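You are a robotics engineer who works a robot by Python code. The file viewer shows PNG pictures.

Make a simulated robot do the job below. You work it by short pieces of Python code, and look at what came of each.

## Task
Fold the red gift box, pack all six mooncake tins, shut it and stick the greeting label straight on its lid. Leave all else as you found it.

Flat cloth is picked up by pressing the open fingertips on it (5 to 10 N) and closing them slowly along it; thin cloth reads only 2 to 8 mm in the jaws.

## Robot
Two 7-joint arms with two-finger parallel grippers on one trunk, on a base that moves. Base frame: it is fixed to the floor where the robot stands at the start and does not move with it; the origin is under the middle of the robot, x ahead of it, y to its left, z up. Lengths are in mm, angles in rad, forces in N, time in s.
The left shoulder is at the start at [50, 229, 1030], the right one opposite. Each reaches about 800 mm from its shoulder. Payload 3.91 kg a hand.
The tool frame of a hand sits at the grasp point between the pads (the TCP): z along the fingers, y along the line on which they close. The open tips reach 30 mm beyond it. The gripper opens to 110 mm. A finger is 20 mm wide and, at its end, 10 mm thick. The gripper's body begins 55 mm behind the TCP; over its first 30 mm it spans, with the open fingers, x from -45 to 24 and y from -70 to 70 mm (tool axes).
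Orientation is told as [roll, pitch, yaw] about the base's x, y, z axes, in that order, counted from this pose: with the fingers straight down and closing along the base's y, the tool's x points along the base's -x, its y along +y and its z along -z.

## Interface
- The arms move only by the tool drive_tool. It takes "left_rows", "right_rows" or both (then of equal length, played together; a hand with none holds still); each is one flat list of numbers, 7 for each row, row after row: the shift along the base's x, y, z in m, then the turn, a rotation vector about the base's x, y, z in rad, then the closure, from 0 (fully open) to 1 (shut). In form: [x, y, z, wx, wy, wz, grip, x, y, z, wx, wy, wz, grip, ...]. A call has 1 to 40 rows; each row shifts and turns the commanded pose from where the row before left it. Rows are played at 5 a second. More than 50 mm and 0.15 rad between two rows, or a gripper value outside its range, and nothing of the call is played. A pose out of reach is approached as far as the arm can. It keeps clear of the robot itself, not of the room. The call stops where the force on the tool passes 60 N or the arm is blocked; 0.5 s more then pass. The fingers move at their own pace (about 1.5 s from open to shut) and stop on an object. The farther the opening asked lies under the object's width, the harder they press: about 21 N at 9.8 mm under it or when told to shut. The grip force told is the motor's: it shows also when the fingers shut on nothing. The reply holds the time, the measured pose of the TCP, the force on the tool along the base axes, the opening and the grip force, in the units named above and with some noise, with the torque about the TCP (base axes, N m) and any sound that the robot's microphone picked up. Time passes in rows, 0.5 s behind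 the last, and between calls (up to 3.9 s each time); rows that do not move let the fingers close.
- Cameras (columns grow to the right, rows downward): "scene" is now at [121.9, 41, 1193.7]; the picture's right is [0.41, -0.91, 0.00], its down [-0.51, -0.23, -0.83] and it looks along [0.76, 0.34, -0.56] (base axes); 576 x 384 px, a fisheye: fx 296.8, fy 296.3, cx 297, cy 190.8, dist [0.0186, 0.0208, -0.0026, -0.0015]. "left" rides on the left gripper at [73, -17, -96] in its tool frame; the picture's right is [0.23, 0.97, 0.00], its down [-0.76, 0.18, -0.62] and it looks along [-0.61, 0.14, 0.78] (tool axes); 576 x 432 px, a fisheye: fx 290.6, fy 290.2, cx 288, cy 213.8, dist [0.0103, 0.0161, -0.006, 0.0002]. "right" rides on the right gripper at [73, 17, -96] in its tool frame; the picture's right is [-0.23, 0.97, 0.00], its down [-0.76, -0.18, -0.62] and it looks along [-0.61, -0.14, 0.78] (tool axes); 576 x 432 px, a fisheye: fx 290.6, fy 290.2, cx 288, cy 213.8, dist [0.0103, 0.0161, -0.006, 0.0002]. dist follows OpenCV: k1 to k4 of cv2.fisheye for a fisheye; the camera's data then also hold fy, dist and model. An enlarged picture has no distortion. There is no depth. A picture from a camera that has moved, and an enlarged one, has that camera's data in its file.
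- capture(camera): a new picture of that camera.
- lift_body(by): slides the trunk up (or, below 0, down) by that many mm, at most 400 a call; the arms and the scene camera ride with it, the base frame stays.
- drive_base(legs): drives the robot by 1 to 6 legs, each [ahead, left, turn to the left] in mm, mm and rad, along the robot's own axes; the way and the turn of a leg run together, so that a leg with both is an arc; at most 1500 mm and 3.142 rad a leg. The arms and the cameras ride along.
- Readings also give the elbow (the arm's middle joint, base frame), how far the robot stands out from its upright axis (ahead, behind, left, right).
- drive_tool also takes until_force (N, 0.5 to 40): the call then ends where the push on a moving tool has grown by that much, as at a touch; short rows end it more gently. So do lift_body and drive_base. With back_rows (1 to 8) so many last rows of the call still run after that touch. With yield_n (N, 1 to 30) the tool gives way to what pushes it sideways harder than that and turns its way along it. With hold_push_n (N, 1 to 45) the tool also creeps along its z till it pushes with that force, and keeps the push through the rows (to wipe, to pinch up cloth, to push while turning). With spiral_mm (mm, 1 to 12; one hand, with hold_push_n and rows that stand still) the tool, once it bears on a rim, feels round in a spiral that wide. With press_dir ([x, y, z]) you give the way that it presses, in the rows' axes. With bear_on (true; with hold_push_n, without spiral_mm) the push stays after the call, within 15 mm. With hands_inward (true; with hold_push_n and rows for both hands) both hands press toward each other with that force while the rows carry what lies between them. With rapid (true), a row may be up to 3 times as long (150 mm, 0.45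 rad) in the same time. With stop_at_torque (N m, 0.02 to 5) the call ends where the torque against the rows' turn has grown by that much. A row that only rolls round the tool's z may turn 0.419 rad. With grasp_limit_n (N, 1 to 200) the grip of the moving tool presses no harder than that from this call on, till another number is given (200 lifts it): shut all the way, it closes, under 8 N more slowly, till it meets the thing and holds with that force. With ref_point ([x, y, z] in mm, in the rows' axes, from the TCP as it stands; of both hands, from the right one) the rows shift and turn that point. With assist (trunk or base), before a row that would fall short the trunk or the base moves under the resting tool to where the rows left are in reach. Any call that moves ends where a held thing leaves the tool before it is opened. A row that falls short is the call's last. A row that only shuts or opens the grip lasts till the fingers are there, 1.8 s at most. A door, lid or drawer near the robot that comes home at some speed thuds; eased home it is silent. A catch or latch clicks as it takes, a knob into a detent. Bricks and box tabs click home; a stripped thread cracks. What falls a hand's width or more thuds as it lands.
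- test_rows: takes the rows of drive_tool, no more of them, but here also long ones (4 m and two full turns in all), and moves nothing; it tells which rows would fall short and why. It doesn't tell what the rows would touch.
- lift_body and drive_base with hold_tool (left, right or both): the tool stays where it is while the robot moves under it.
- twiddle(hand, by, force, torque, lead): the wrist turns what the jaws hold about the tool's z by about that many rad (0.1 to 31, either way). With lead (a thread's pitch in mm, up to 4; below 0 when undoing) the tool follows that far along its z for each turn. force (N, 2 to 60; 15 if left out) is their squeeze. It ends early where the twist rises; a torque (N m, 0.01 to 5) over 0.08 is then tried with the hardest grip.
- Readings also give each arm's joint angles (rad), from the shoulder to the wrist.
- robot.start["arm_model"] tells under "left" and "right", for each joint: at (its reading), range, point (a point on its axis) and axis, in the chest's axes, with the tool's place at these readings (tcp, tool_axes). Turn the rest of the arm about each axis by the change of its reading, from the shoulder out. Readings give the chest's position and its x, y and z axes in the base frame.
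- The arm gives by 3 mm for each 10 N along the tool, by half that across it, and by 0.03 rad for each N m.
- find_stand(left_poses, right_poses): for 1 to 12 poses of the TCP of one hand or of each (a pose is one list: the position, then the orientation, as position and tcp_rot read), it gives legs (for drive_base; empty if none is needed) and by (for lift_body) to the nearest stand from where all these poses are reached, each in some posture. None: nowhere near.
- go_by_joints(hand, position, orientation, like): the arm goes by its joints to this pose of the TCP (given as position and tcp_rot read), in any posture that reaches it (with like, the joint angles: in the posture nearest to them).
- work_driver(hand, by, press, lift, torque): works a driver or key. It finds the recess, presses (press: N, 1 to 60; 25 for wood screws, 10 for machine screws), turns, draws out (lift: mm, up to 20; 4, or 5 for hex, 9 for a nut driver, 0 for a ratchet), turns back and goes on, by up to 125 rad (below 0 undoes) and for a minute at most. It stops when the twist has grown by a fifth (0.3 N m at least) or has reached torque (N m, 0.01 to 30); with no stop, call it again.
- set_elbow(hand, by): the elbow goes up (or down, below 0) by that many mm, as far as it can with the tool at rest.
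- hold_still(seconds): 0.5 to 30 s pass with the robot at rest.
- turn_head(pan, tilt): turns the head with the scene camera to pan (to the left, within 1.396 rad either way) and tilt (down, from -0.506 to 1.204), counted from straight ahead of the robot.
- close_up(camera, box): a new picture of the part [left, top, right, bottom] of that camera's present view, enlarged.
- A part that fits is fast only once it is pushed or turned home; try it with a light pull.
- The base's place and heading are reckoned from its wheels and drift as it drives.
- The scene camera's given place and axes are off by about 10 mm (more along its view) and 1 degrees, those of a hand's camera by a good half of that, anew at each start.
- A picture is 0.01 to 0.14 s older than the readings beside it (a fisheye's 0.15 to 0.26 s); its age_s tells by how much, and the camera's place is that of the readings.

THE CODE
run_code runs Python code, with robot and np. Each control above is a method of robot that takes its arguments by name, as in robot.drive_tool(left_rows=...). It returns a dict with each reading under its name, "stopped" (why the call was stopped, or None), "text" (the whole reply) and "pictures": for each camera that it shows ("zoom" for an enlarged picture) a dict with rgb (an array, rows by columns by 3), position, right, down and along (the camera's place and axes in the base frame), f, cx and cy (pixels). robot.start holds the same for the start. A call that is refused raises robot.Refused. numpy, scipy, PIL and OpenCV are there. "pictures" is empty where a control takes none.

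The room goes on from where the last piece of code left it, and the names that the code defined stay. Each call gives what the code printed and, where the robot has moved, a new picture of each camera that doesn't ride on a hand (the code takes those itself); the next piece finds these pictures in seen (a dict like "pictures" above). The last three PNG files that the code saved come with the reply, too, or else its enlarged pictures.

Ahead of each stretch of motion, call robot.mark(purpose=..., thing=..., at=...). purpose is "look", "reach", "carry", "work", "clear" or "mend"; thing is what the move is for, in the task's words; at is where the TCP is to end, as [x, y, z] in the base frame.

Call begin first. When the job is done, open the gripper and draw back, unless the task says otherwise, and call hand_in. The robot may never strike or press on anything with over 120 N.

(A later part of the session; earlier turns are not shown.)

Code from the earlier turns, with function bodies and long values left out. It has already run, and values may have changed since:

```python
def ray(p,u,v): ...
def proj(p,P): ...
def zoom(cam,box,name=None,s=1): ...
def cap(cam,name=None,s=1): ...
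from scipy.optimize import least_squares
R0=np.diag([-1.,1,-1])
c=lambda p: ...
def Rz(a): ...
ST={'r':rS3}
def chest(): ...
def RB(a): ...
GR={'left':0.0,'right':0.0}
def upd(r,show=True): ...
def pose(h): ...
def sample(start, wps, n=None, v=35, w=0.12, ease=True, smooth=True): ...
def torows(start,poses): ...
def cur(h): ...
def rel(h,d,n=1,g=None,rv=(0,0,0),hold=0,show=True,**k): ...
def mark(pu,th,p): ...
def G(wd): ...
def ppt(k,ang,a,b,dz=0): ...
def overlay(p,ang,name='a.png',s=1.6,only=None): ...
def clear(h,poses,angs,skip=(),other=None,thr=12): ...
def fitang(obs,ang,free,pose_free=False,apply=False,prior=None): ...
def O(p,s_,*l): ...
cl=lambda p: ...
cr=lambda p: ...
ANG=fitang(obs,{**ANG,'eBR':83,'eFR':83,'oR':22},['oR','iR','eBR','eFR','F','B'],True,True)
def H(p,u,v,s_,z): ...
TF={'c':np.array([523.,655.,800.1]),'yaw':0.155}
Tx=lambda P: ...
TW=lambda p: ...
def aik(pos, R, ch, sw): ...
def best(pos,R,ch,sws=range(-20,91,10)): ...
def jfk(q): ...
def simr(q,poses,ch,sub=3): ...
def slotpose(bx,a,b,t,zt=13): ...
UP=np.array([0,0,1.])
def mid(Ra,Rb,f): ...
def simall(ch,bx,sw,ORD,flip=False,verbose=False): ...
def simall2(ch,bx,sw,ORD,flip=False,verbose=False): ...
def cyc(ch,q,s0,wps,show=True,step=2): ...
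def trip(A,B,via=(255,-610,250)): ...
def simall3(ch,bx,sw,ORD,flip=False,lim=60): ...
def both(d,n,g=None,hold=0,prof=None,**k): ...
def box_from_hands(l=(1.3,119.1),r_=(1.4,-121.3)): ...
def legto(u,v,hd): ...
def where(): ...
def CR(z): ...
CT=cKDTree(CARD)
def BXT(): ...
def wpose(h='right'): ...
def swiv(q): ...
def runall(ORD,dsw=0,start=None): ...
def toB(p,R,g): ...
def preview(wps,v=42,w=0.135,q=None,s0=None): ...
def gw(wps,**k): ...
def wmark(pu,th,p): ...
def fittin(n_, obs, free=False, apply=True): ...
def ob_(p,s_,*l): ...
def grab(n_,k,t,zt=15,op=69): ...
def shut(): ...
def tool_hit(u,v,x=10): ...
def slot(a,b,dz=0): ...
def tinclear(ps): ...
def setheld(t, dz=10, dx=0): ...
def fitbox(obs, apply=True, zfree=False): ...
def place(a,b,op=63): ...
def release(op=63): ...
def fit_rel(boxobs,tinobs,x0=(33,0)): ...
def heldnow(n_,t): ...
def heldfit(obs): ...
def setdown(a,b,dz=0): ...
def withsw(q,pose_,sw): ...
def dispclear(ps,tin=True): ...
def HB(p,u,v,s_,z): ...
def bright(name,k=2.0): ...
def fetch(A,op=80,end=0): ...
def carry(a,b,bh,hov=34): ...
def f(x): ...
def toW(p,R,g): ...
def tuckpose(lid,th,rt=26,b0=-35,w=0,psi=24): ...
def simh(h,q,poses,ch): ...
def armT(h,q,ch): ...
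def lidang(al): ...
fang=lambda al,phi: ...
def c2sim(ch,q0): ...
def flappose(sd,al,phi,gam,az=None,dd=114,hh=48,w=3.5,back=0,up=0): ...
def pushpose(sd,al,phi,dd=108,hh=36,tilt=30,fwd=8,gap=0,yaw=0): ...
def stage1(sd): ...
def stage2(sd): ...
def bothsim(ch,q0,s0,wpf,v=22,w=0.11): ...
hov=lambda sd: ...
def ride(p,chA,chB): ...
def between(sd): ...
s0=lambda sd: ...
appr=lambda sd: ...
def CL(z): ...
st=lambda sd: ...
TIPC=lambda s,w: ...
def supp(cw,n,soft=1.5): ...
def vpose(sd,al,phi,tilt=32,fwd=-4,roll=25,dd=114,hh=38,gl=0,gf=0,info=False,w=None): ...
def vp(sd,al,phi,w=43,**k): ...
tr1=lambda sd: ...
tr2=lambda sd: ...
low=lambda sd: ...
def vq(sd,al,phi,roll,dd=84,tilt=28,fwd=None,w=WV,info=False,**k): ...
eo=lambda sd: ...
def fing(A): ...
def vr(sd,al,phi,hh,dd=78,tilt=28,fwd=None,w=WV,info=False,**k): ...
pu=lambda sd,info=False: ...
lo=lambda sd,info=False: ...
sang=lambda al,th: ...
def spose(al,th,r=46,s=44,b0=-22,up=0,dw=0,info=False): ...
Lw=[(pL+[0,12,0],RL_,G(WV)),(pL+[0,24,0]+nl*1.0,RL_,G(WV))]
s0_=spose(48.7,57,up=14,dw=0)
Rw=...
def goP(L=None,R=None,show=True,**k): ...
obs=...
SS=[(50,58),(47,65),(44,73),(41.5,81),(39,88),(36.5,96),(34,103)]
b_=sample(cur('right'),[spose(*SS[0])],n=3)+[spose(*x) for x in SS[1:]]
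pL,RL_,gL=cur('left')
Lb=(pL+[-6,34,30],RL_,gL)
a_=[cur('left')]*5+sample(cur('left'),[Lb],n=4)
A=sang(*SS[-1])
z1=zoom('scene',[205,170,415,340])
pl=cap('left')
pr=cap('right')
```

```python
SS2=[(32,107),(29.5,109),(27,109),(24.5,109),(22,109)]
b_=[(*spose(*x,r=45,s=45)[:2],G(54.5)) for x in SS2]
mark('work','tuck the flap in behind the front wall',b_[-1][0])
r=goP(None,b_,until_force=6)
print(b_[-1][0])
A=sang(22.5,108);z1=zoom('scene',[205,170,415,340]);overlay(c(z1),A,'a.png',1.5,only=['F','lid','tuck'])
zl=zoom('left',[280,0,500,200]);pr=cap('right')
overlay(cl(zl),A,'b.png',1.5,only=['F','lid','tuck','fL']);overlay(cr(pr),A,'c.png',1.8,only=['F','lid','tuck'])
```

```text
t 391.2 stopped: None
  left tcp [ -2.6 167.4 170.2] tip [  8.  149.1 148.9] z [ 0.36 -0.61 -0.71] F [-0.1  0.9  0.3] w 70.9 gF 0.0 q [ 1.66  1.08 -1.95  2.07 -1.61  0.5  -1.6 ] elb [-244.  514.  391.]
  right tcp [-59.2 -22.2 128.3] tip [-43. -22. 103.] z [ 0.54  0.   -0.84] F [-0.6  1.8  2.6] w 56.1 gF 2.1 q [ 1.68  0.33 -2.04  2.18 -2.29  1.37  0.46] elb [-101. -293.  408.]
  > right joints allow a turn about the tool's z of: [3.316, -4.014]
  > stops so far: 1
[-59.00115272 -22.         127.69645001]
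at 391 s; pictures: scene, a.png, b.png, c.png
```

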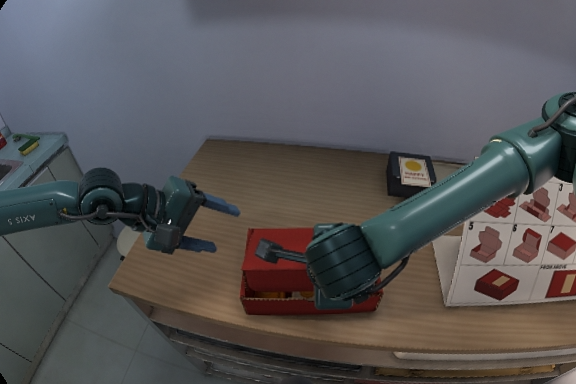

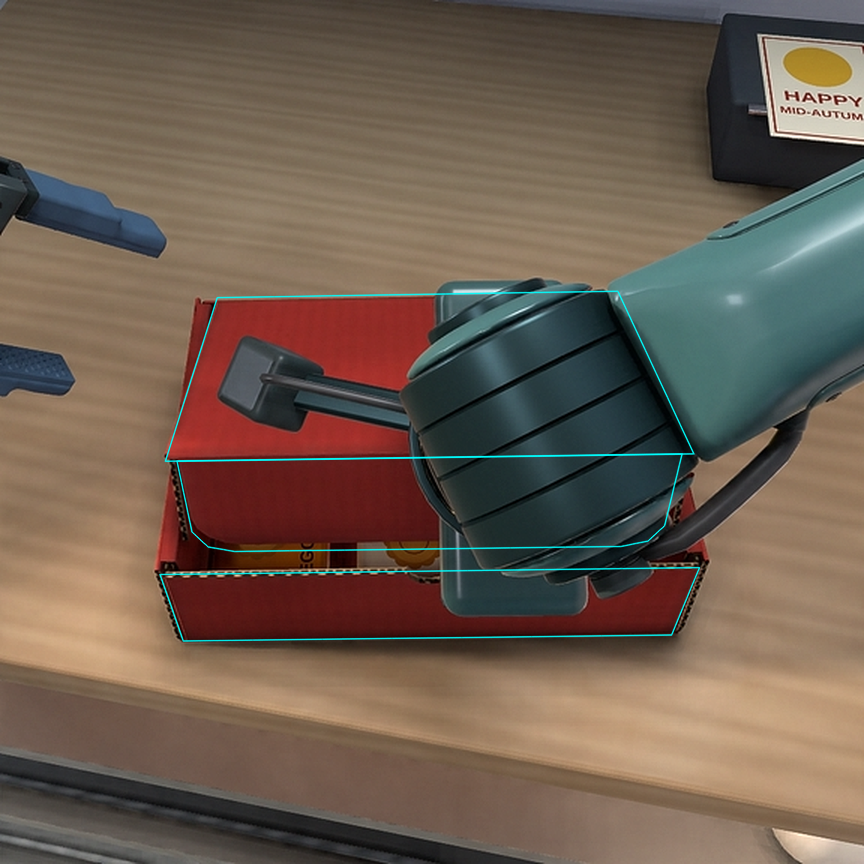

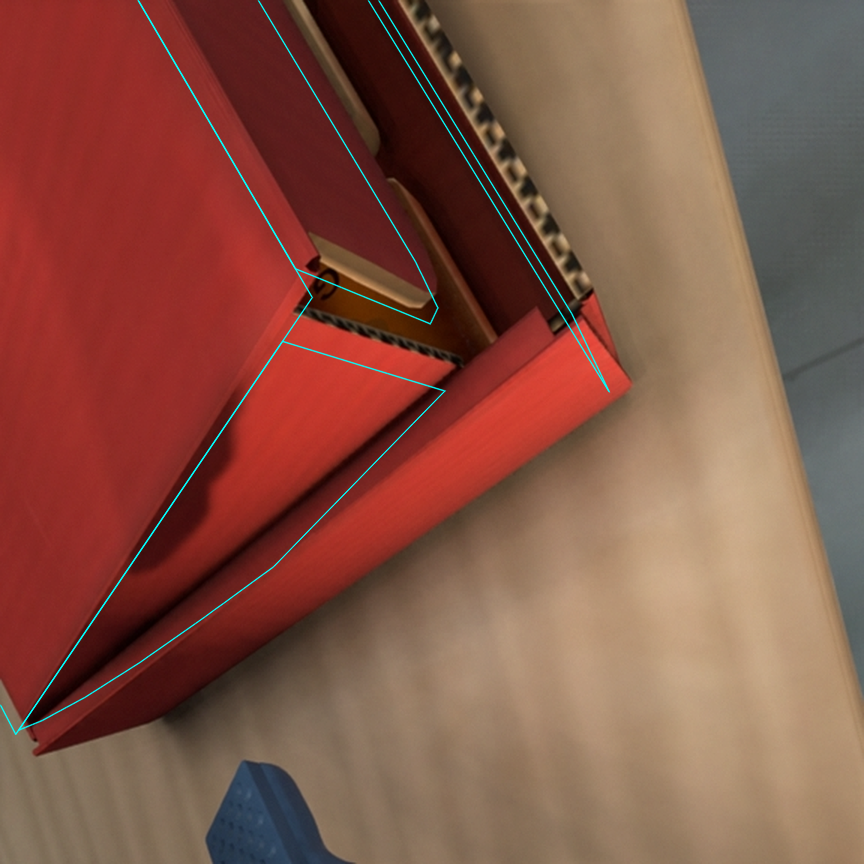

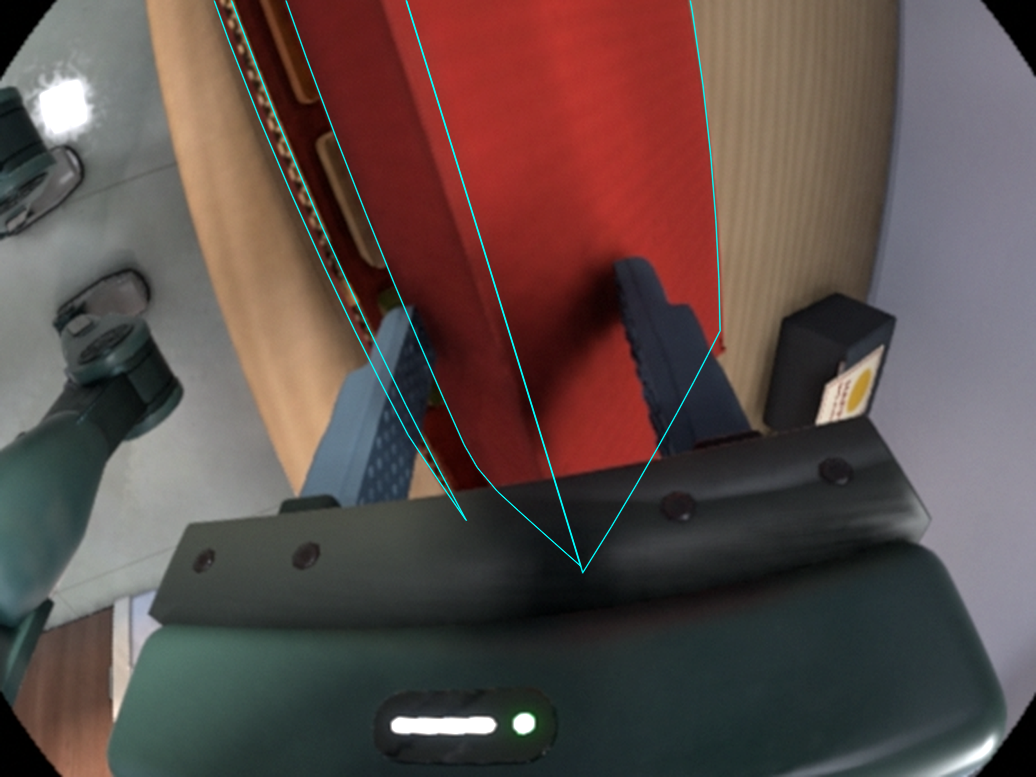

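```python
def lpose(al,w,pitch,s=45,b0=-22):
    P2=ppt('lid',sang(al,90),308-s,b0,-1.4);R=RB(-pitch)@Rz(np.radians(-90))@R0;yy=R[:,1]*np.sign(R[0,1])
    return P2-yy*w/2-R[:,2]*30,R,G(w)
LP=[(21.5,60,28),(21,68,22),(20,77,17),(18.5,82,15)]
b_=[lpose(*x) for x in LP]
clear('right',b_,[sang(x[0],100) for x in LP],thr=15)
dn=[lpose(al,82,15) for al in(15,12,9,6,4,2.5,1,0,-1,-2,-3)]
clear('right',dn[:8],[sang(al,88) for al in(15,12,9,6,4,2.5,1,0)],thr=15)
mark('work','press the lid shut',dn[-1][0])
r=goP(None,b_+dn[:1],until_force=8)
zl=zoom('left',[280,0,500,200],'a.png',1.5);pr=cap('right','b.png',1.8)
```

```text
('f+', 'lid') rows 0 - 3 min (0, 0.9)
   ('f-', 'F') rows 0 - 1 min (0, 7.5)
   ('f-', 'tuck') rows 0 - 1 min (0, 0.4)
   ('f+', 'lid') rows 0 - 7 min (0, 0.9)
t 392.7 stopped: None
  left tcp [ -2.4 167.4 170. ] tip [  8.2 149.1 148.7] z [ 0.35 -0.61 -0.71] F [-1.6 -0.8  0.2] w 70.9 gF 0.0 q [ 1.66  1.08 -1.95  2.07 -1.61  0.5  -1.6 ] elb [-244.  514.  391.]
  right tcp [-70.6 -21.3 122.4] tip [-62.7 -21.6  93.5] z [ 0.26 -0.01 -0.96] F [ 2.2 -0.5  3.8] w 82.4 gF 2.4 q [ 1.67  0.37 -1.95  2.06 -1.93  1.28  0.22] elb [-101. -304.  409.]
  > right joints allow a turn about the tool's z of: [3.316, -3.316]
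  > stops so far: 1
at 393 s; pictures: scene, a.png, b.png
```

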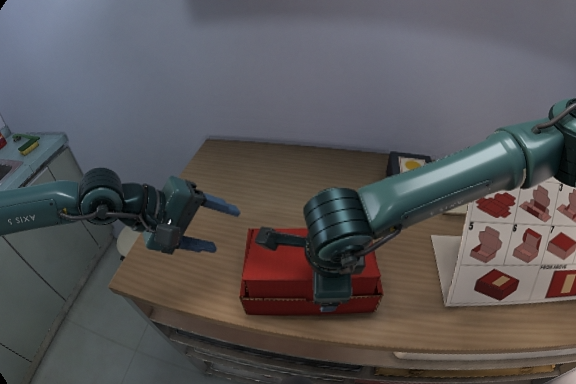

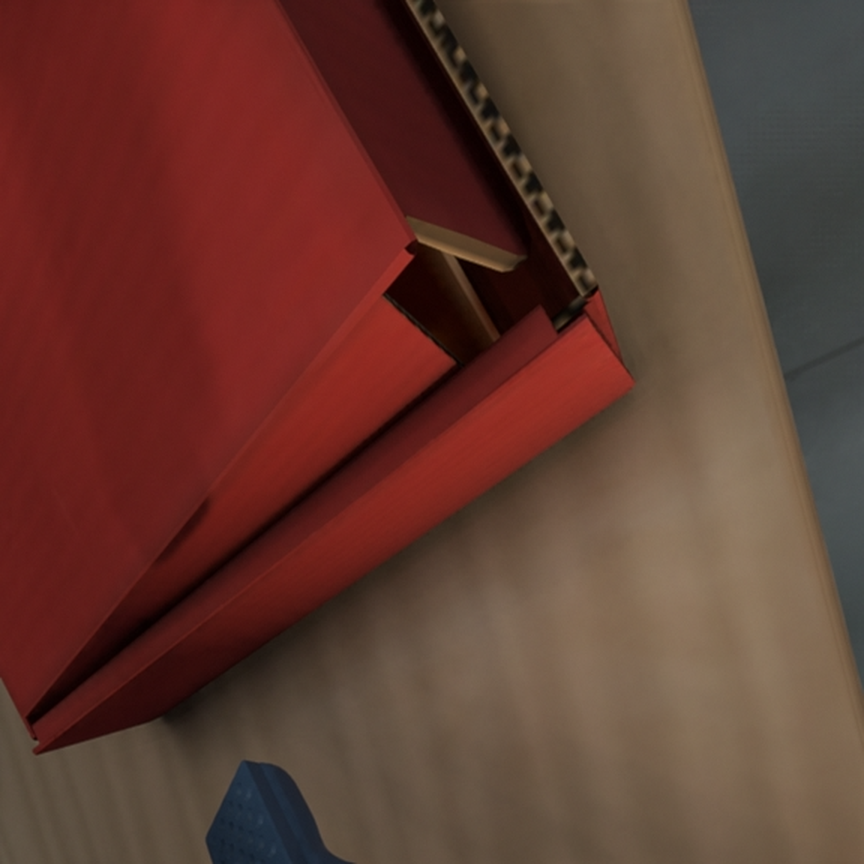

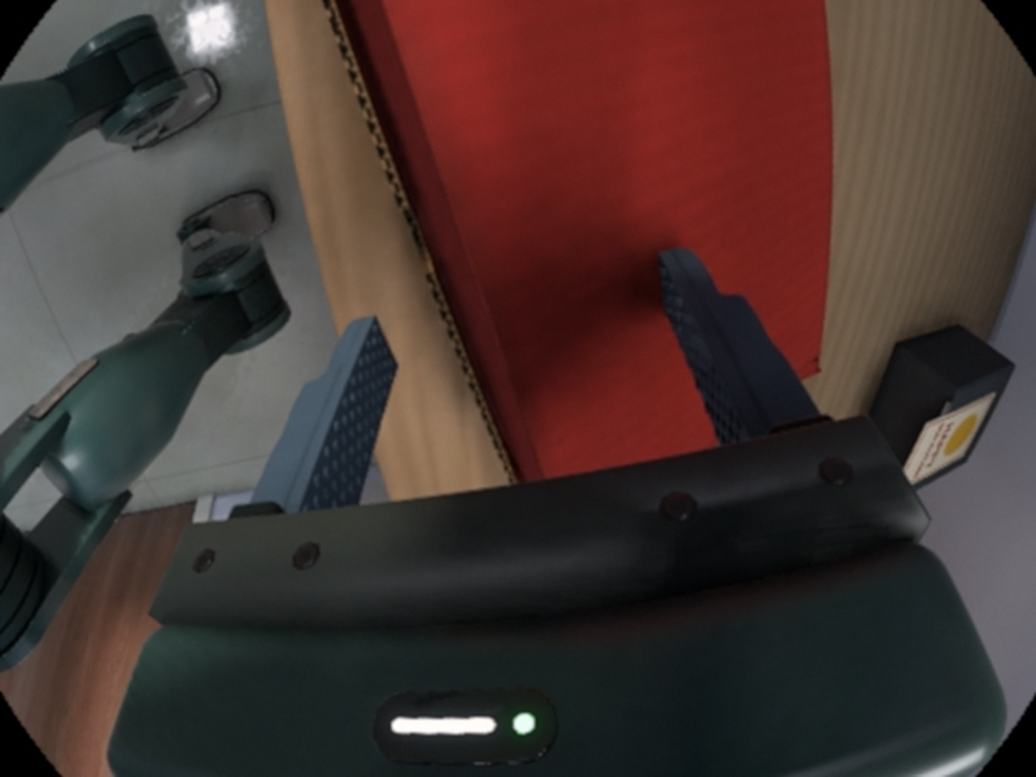

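```python
r=goP(None,dn[1:],until_force=6)
p,R=pose('right');yy=R[:,1]*np.sign(R[0,1]);print('rear tip',(p+R[:,2]*30+yy*41).round(1))
zl=zoom('left',[280,0,500,200],'a.png',1.5);pr=cap('right','b.png',1.8);z1=zoom('scene',[215,190,405,340],'c.png',1.5)
```

```text
t 395.5 stopped: stopped in row 10 (right hand): the force on the tool changed by as much as was asked; the commanded pose now lies on the row's line, as far along as the tool got
  left tcp [ -0.9 167.9 171.5] tip [  9.7 149.6 150.2] z [ 0.35 -0.61 -0.71] F [-0.4 -0.6  0. ] w 70.9 gF 0.0 q [ 1.68  1.07 -1.97  2.07 -1.61  0.5  -1.6 ] elb [-241.  512.  392.]
  right tcp [-76.5 -21.6  91.6] tip [-68.7 -21.5  62.6] z [ 0.26  0.   -0.97] F [-0.8  0.3  1.2] w 81.6 gF 0.1 q [ 1.63  0.35 -2.01  2.06 -2.    1.23  0.26] elb [-101. -297.  395.]
  > right joints allow a turn about the tool's z of: [3.491, -3.491]
  > stops so far: 1
  > stopped in row 10 (right hand): the force on the tool changed by as much as was asked; the commanded pose now lies on the row's line, as far along as the tool got
rear tip [-29.1 -21.4  73.3]
at 395 s; pictures: scene, a.png, b.png, c.png
```

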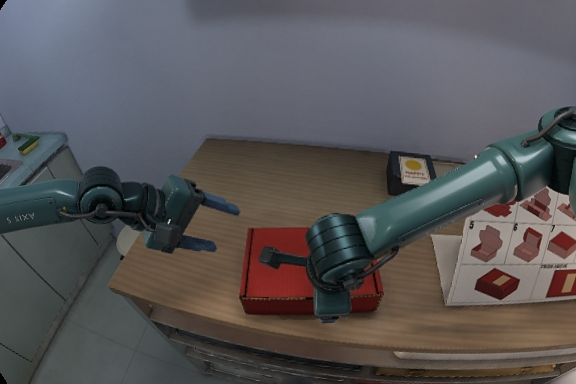

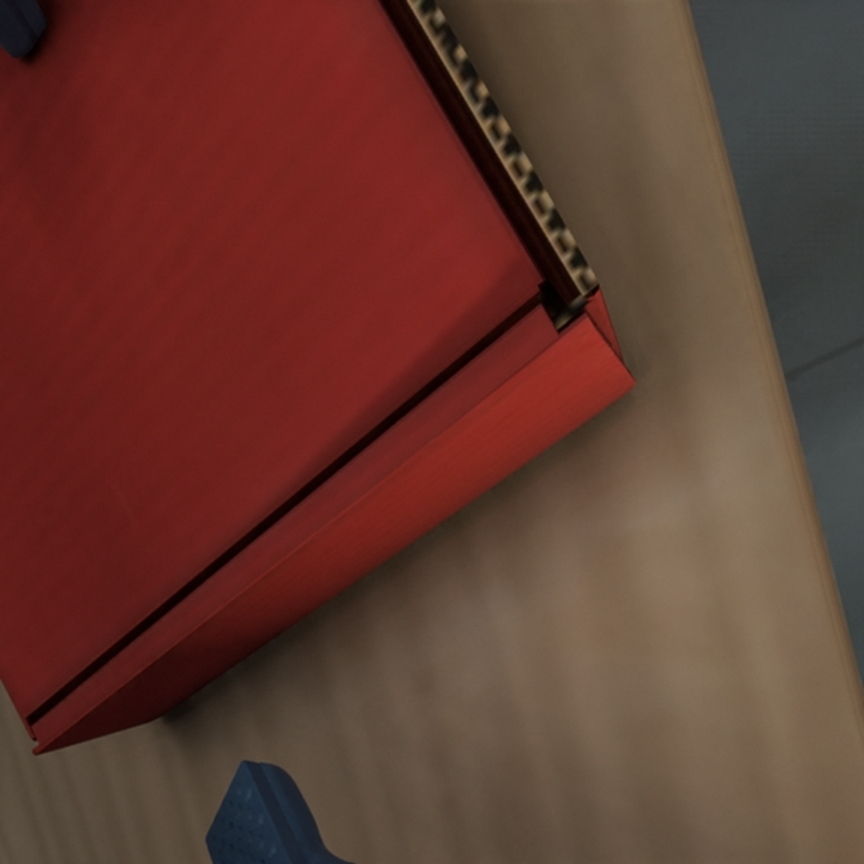

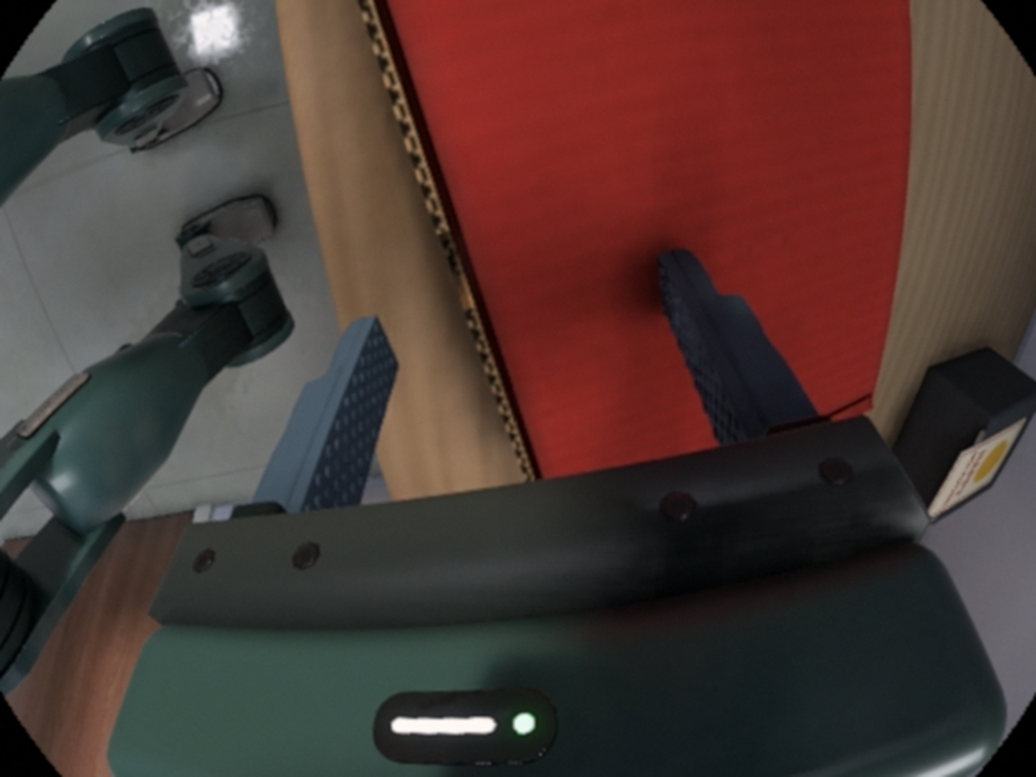

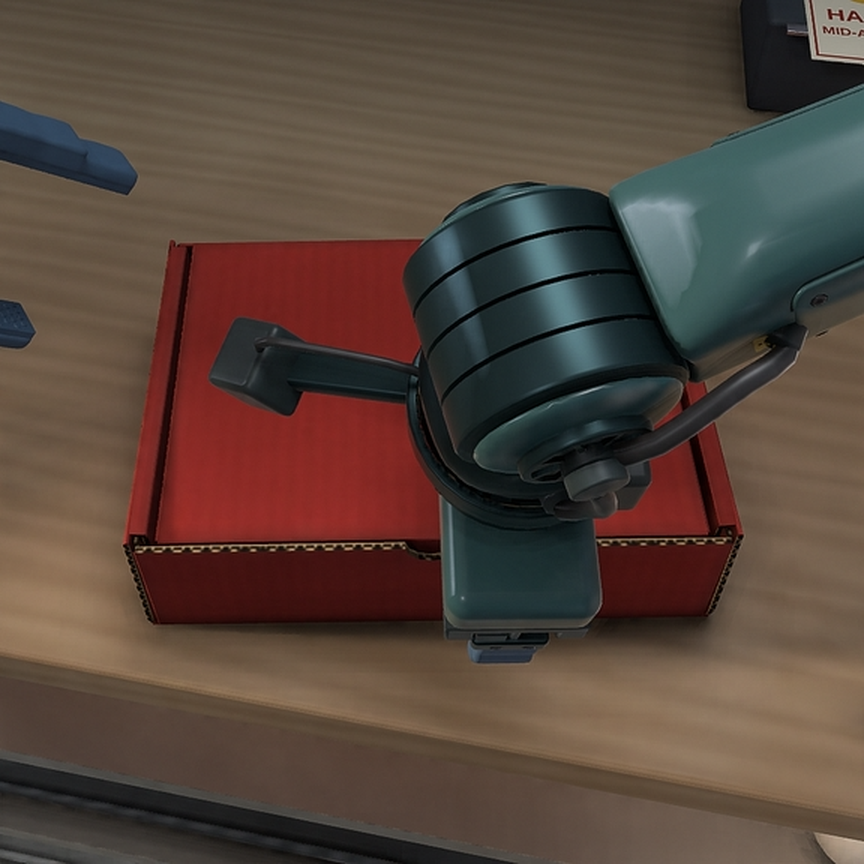

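```python
p,R,g=cur('right')
mark('clear','gift box lid',p+[0,0,24])
r=rel('right',(0,0,24),n=4)
zl=zoom('left',[280,0,500,200],'a.png',1.5);pr=cap('right','b.png',1.8);z1=zoom('scene',[215,190,405,340],'c.png',1.5)
```

```text
t 396.6 stopped: None
  left tcp [ -0.8 167.9 171.4] tip [  9.9 149.7 150.1] z [ 0.35 -0.61 -0.71] F [-0.   0.5  0.4] w 70.9 gF 0.0 q [ 1.68  1.08 -1.97  2.07 -1.61  0.5  -1.6 ] elb [-241.  512.  392.]
  right tcp [-77.8 -22.7 115.1] tip [-70.3 -22.6  86.1] z [ 0.25  0.   -0.97] F [-0.1 -0.3 -0.6] w 81.6 gF 0.0 q [ 1.68  0.37 -1.97  2.08 -1.93  1.25  0.23] elb [-105. -303.  406.]
  > right joints allow a turn about the tool's z of: [3.316, -3.316]
  > stops so far: 1
at 397 s; pictures: scene, a.png, b.png, c.png
```

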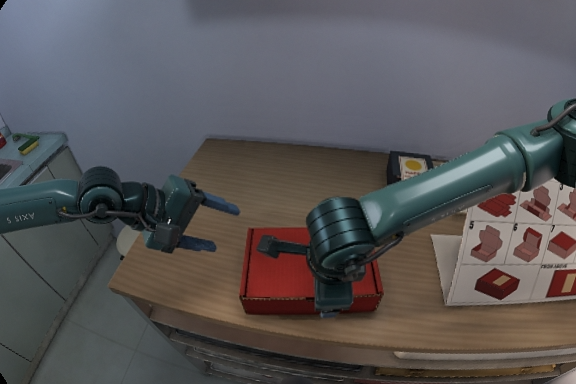

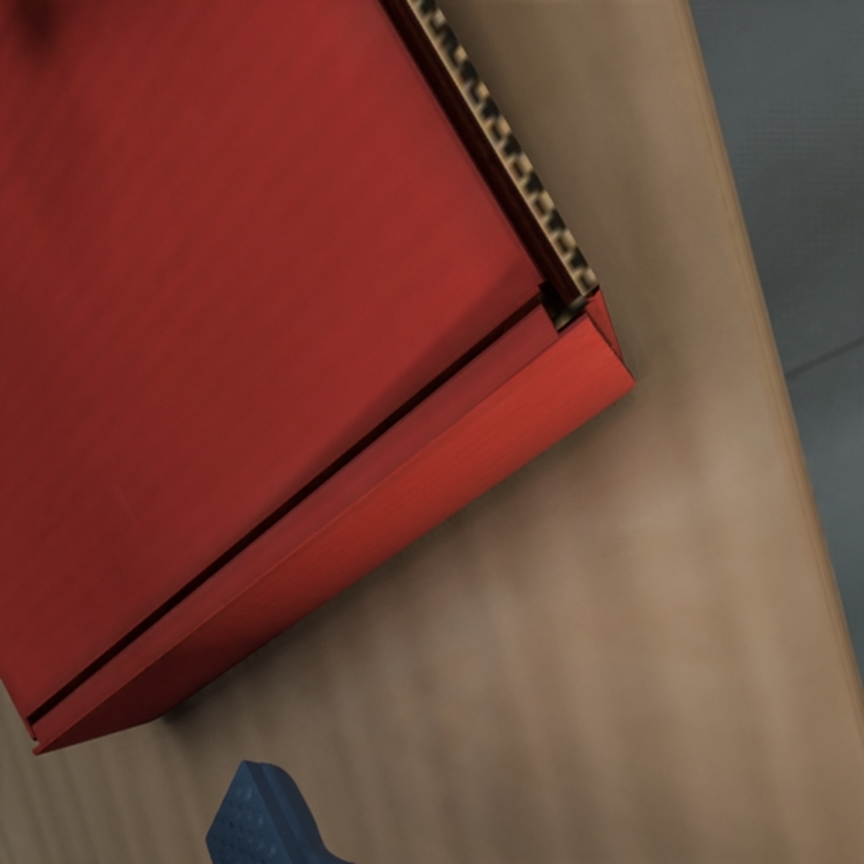

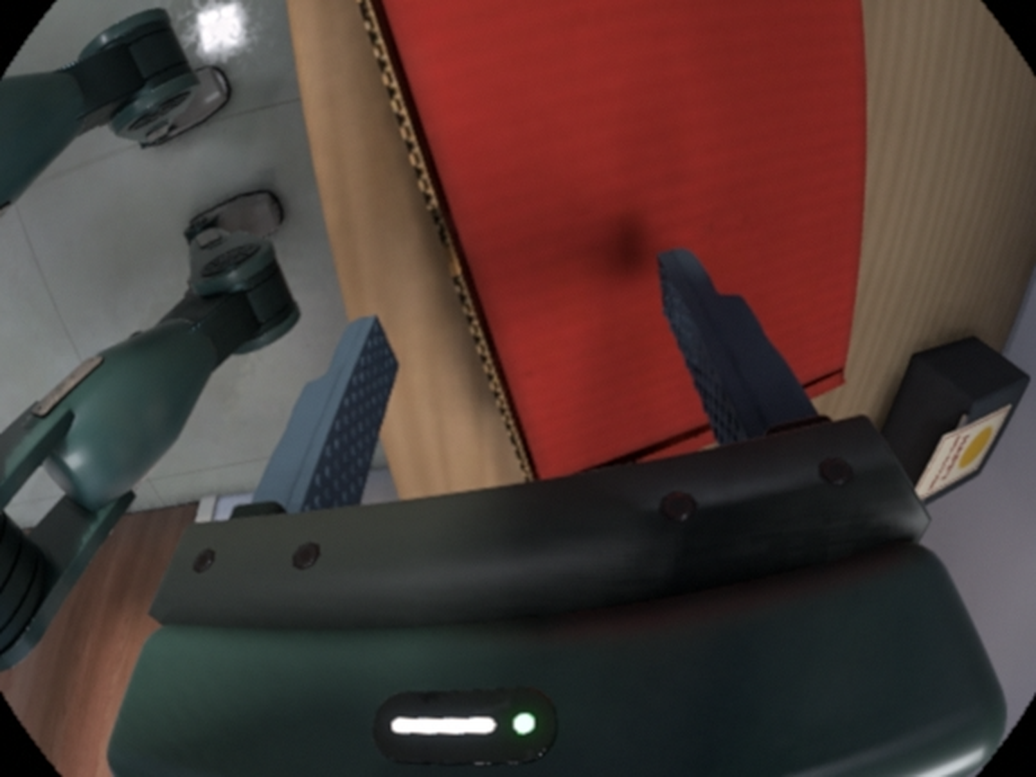

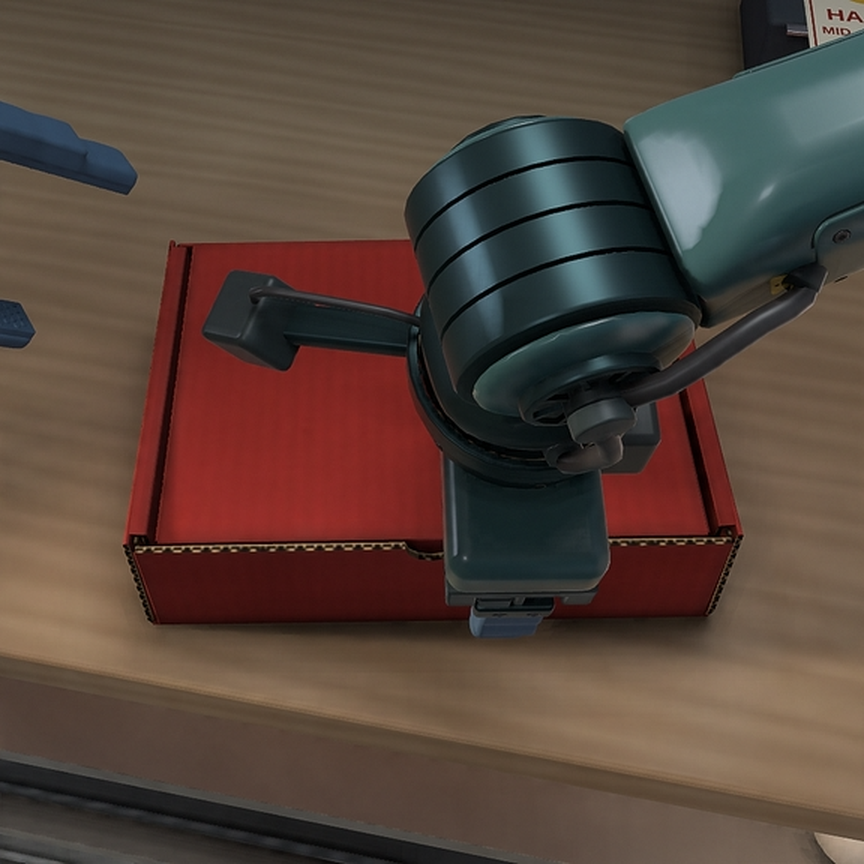

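```python
zc=zoom('scene',[465,255,576,310],'a.png',1.8);zd=zoom('scene',[380,140,445,205],'b.png',1.5);zd2=zoom('right',[460,170,576,290],'c.png',1.5);bright('c.png',1.5)
```

```text
at 397 s; pictures: a.png, b.png, c.png
```

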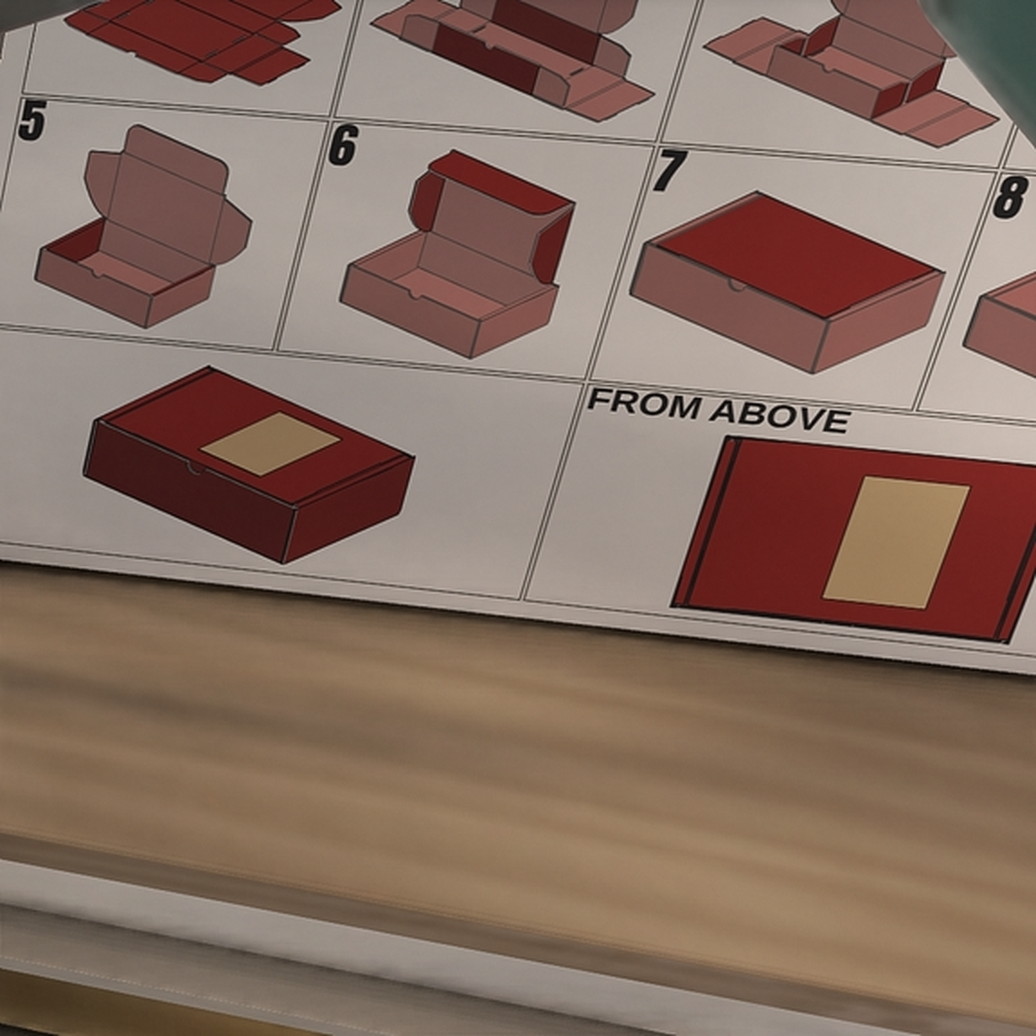

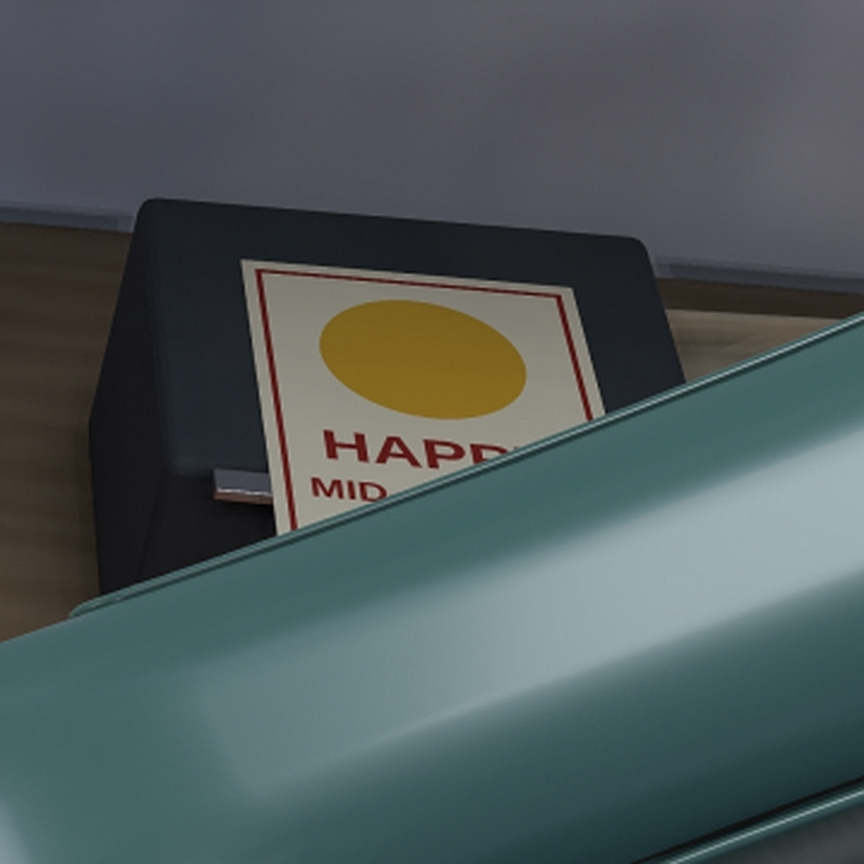

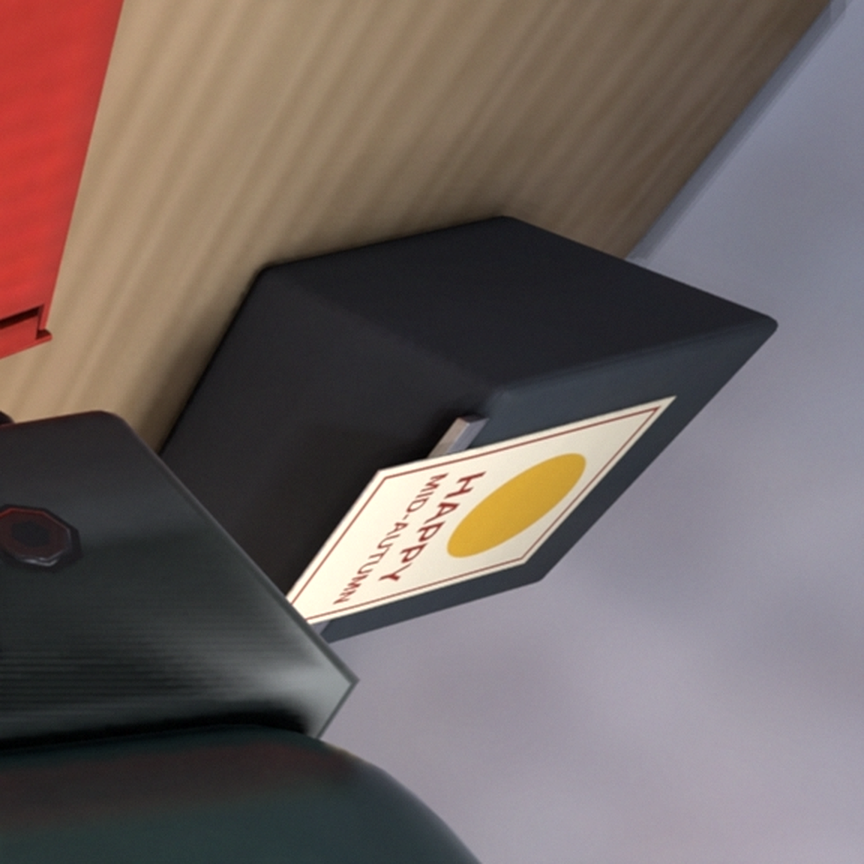

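```python
def tri(*obs):
    f=lambda X:np.ravel([((proj(p,X)+0.5)*s_-0.5-[u,v])/p['f']/s_*500 for p,s_,u,v in obs])
    o=least_squares(f,TW((420,-670,77)));return o.x,o.fun.round(1)
for o in([(c(zd),1.5,241,260),(cr(zd2),1.5,676,397)],[(c(zd),1.5,572,288),(cr(zd2),1.5,528,563)],[(c(zd),1.5,213,470),(cr(zd2),1.5,486,419)],[(c(zd),1.5,142,200),(cr(zd2),1.5,776,322)]):
    X,e=tri(*o);print(Tx(X).round(1),e)
for z in(77,80):
    print(z,[Tx(H(c(zd),u,v,1.5,800.1+z))[:2].round(1) for u,v in((241,260),(572,288),(275,535))],[Tx(H(cr(zd2),u,v,1.5,800.1+z))[:2].round(1) for u,v in((676,397),(528,563),(381,469),(286,597))])
# card: rectify on its plane
import inspect
```

```text
[ 487.1 -641.4   90.2] [-2.3 -3.  -0.9  0.5]
[ 484.1 -715.1   92. ] [-2.5 -4.2 -1.5  0.7]
[ 408.9 -627.6   87. ] [-1.8 -2.8 -0.9  0.4]
[ 512.8 -621.9   87.6] [-2.1 -2.4 -0.6  0.5]
77 [array([ 499. , -649.1]), array([ 495.7, -725.1]), array([ 394.1, -643.5])] [array([ 532.4, -665.8]), array([ 536.6, -751.9]), array([ 403.1, -654.6]), array([ 402.8, -716.7])]
80 [array([ 494.6, -647.9]), array([ 491.3, -723.4]), array([ 390.4, -642.4])] [array([ 522.2, -660.2]), array([ 526.3, -744.5]), array([ 395.6, -649.2]), array([ 395.3, -710. ])]
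at 397 s; pictures: none, as the robot has not moved
```

```python
R2=cr(zd2)
for (ub,vb),(ut,vt) in(((265,266),(497,390)),((503,216),(776,322))):
    X=H(R2,ub,vb,1.5,800.1);o=least_squares(lambda z:(proj(R2,X+[0,0,z[0]])+0.5)*1.5-0.5-[ut,vt],[80.]);print(Tx(X).round(1),o.x.round(1),o.fun.round(0))
X=H(c(zd),90,425,1.5,800.1);o=least_squares(lambda z:(proj(c(zd),X+[0,0,z[0]])+0.5)*1.5-0.5-[142,200],[80.]);print(Tx(X).round(1),o.x.round(1),o.fun.round(0))
zl2=zoom('left',[100,0,200,90],'a.png',1.5);bright('a.png',1.5)
```

```text
[ 440.1 -635.4    0. ] [73.3] [ 2. -4.]
[ 554.7 -642.6    0. ] [76.1] [-1.  3.]
[ 531.3 -630.4    0. ] [71.3] [1. 0.]
at 397 s; pictures: a.png
```

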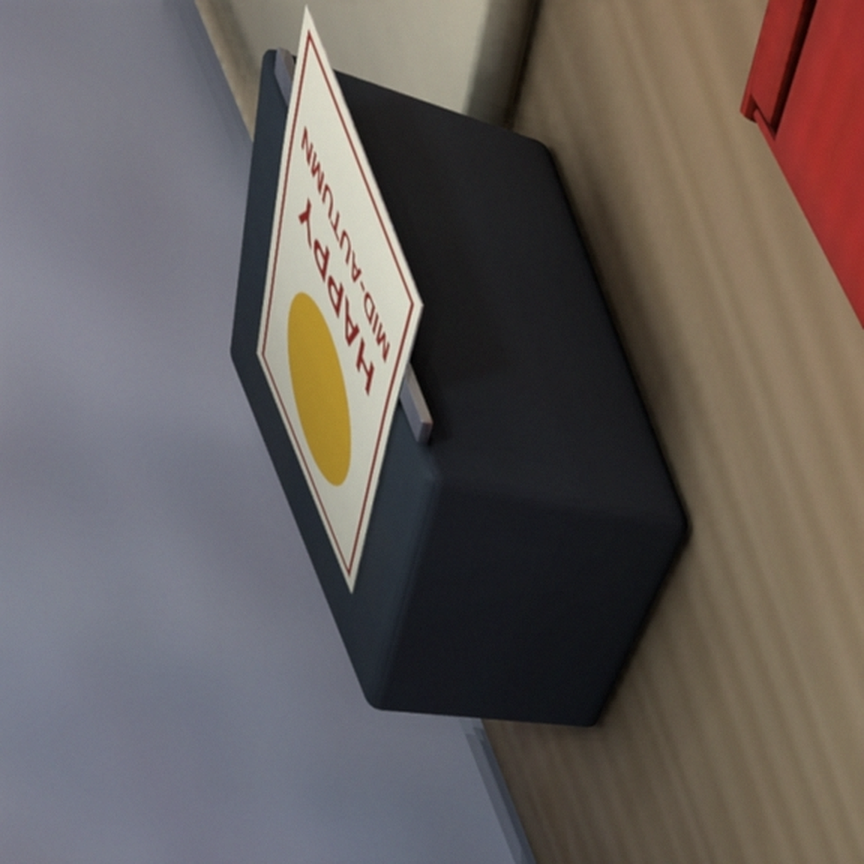

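```python
L2=cl(zl2);S2=c(zd)
for nm,o in dict(BL=[(S2,1.5,241,260),(R2,1.5,676,397),(L2,1.5,352,592)],BR=[(S2,1.5,572,288),(R2,1.5,528,563),(L2,1.5,257,355)],FL=[(R2,1.5,381,469),(L2,1.5,424,304)],bar=[(S2,1.5,213,484),(R2,1.5,470,417),(L2,1.5,427,441)]).items():
    X,e=tri(*o);print(nm,Tx(X).round(1),e)
    if len(o)==3: X,e=tri(o[0],o[2]);print('   scene+left',Tx(X).round(1),e)
for z in(78,84): print(z,[Tx(H(L2,u,v,1.5,800.1+z))[:2].round(1) for u,v in((352,592),(257,355),(424,304),(307,6))])
for (ub,vb),(ut,vt) in(((690,528),(438,480)),((597,724),(368,706))):
    X=H(L2,ub,vb,1.5,800.1);o=least_squares(lambda z:(proj(L2,X+[0,0,z[0]])+0.5)*1.5-0.5-[ut,vt],[80.]);print(Tx(X).round(1),o.x.round(1),o.fun.round(0))
```

```text
BL [ 478.1 -636.5   90.9] [ -4.8  -0.2  -5.2  -1.3 -10.2   5. ]
   scene+left [ 487.2 -648.6   79.3] [ 1.   3.2 -1.4  1.3]
BR [ 477.2 -710.8   91.2] [ -4.7  -1.2  -6.9  -1.6 -10.7   5.4]
   scene+left [ 483.  -722.9   80.3] [ 0.8  3.  -1.3  1.2]
FL [ 351.3 -615.6   95.2] [-3.6 -5.4 -8.3  0.7]
bar [ 402.8 -625.4   84.1] [-3.3 -0.8 -4.9 -2.1 -8.6  3.3]
   scene+left [ 406.9 -632.9   75.7] [ 0.6  2.3 -1.   0.8]
78 [array([ 486.4, -649.5]), array([ 485.1, -726.4]), array([ 373.1, -641.4]), array([ 371.3, -718.8])]
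84 [array([ 471.2, -636.9]), array([ 469.9, -711.3]), array([ 361.7, -629.1]), array([ 360. , -703.9])]
[ 415.2 -630.5    0. ] [71.6] [ 0. -2.]
[ 518.9 -636.2    0. ] [73.9] [ 0. -4.]
at 397 s; pictures: none, as the robot has not moved
```

```python
Z=c(zc);U=lambda u,v:ray(Z,(u+0.5)/1.8-0.5,(v+0.5)/1.8-0.5)
b1=H(Z,0,561,1.8,801);b2=H(Z,1036,675,1.8,801);ex=(b2-b1)/np.linalg.norm(b2-b1);eh=np.cross(UP,ex);ey=eh*np.sin(np.radians(28.7))+UP*np.cos(np.radians(28.7));nn=np.cross(ex,ey)
def onc(u,v):
    d=U(u,v);X=Z['position']+d*((b1-Z['position'])@nn)/(d@nn);return np.array([(X-b1)@ex,(X-b1)@ey])
bl,br,tl=onc(671,606),onc(1007,643),onc(726,436);M=np.linalg.inv(np.c_[br-bl,tl-bl]);print(Tx(b1).round(0),Tx(b2).round(0),br-bl,tl-bl)
for u,v in((863,476),(970,486),(925,609),(822,598)):
    x,y=M@(onc(u,v)-bl);print('a %.1f b %.1f'%(-82+y*164,126-x*252))
# pick pose
LY=-2.8;LC=np.array([372.,-681,79.5])   # middle of the label's front edge, table frame
def lpick(yaw,pitch,depth=22,side=12,back=0,up=0,w=26):
    tip=TW(LC+Rz(np.radians(LY))@[depth,side,0]);R=Rz(TF['yaw']+np.radians(yaw))@RB(-(90-pitch))@Rz(np.radians(-90))@R0
    return tip-R[:,2]*(30+back)+[0,0,up],R,G(w)
ANG.update(lid=lidang(-1),tuck=88,fL=89,fR=89)
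ch=chest();q0=np.array(ST['r']['right_joint angles'])
for yaw,pitch in((-3,3),(-8,4),(-10,8),(-14,10),(-10,12)):
    x=lpick(yaw,pitch);print(yaw,pitch,Tx(x[0]-x[1][:,2]*190).round(0),end=' ');dispclear([x,lpick(yaw,pitch,back=50)],False);clear('right',[toB(*x),toB(*lpick(yaw,pitch,back=50))],ANG,thr=25)
    for sw in(-20,0,20):
        for q in aik(x[0],x[1],ch,sw):
            AT=armT('right',q,ch)[0];t=np.linspace(0,1,20)[:,None];print('    sw',sw,q.round(2),'E',AT[1].round(0),'card %.0f'%CT.query(AT[1]+(AT[2]-AT[1])*t)[0].min())
print(q0,swiv(q0));where()
```

```text
[  98. -760.    1.] [ 1.030e+02 -1.106e+03  1.000e+00] [106.83643099  -0.28046141] [-1.56431689 69.09602183]
a 58.1 b 19.0
a 58.7 b -58.3
a -58.5 b -58.9
a -58.6 b 17.6
-3 3 [ 175. -659.   91.] hand-dispenser 27@0 hand-card 16@0
   ('body', 'table') rows 0 - 1 min (0, 14.0)
   ('cam', 'B') rows 0 - 1 min (0, 10.1)
   ('cam', 'lid') rows 0 - 1 min (1, 12.3)
   ('cam', 'eBR') rows 0 - 1 min (0, 10.9)
   ('cam', 'oR') rows 0 - 1 min (0, 7.9)
   ('cam', 'sR') rows 0 - 1 min (1, 8.0)
   ('cam', 'iR') rows 0 - 1 min (1, 9.7)
   ('cam', 'fR') rows 0 - 1 min (1, 12.3)
-8 4 [ 177. -640.   95.] hand-dispenser 27@0 hand-card 33@1
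   ('body', 'table') rows 0 - 1 min (0, 15.6)
   ('wrist', 'eFR') rows 0 - 1 min (1, 9.2)
   ('wrist', 'oR') rows 0 - 1 min (1, 6.4)
   ('wrist', 'sR') rows 0 - 1 min (1, 7.4)
   ('wrist', 'iR') rows 0 - 1 min (1, 12.6)
   ('cam', 'B') rows 0 - 1 min (1, 11.6)
   ('cam', 'lid') rows 0 - 1 min (1, 12.0)
   ('cam', 'eBR') rows 0 - 1 min (1, 13.1)
   ('cam', 'oR') rows 0 - 1 min (1, 11.5)
   ('cam', 'sR') rows 0 - 1 min (1, 11.4)
   ('cam', 'iR') rows 0 - 1 min (1, 11.5)
   ('cam', 'fR') rows 0 - 1 min (1, 12.0)
   ('wrist', 'F') rows 1 - 1 min (1, 8.1)
   ('wrist', 'lid') rows 1 - 1 min (1, 18.9)
   ('wrist', 'tuck') rows 1 - 1 min (1, 22.8)
   ('wrist', 'fR') rows 1 - 1 min (1, 19.5)
-10 8 [ 180. -632.  110.] hand-dispenser 29@0 hand-card 38@1
   ('body', 'table') rows 0 - 0 min (0, 22.0)
   ('wrist', 'eFR') rows 0 - 1 min (1, 14.9)
   ('wrist', 'oR') rows 0 - 1 min (1, 12.1)
   ('wrist', 'sR') rows 0 - 1 min (1, 12.2)
   ('wrist', 'iR') rows 0 - 1 min (1, 17.2)
   ('cam', 'B') rows 0 - 1 min (1, 23.8)
   ('cam', 'oR') rows 0 - 1 min (1, 23.6)
   ('wrist', 'F') rows 1 - 1 min (1, 13.6)
   ('wrist', 'lid') rows 1 - 1 min (1, 23.0)
   ('wrist', 'fR') rows 1 - 1 min (1, 23.6)
   ('cam', 'lid') rows 1 - 1 min (1, 24.0)
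   ('cam', 'sR') rows 1 - 1 min (1, 23.8)
   ('cam', 'iR') rows 1 - 1 min (1, 24.2)
   ('cam', 'fR') rows 1 - 1 min (1, 24.5)
-14 10 [ 184. -618.  118.] hand-dispenser 30@0 hand-card 50@1
   ('wrist', 'lid') rows 0 - 1 min (1, 18.9)
   ('wrist', 'eFR') rows 0 - 1 min (1, 14.8)
   ('wrist', 'oR') rows 0 - 1 min (1, 11.3)
   ('wrist', 'sR') rows 0 - 1 min (1, 11.3)
   ('wrist', 'iR') rows 0 - 1 min (1, 14.4)
   ('wrist', 'fR') rows 0 - 1 min (1, 18.9)
   ('wrist', 'F') rows 1 - 1 min (1, 13.4)
   ('wrist', 'tuck') rows 1 - 1 min (1, 21.6)
-10 12 [ 183. -633.  125.] hand-dispenser 32@0 hand-card 37@1
   clear
[ 1.676  0.368 -1.972  2.079 -1.929  1.251  0.23 ] 73.81843730960435
robot [-306. -484.] 8.4 shoulder R [-223. -705.  384.] L [-291. -252.  384.]
at 397 s; pictures: none, as the robot has not moved
```

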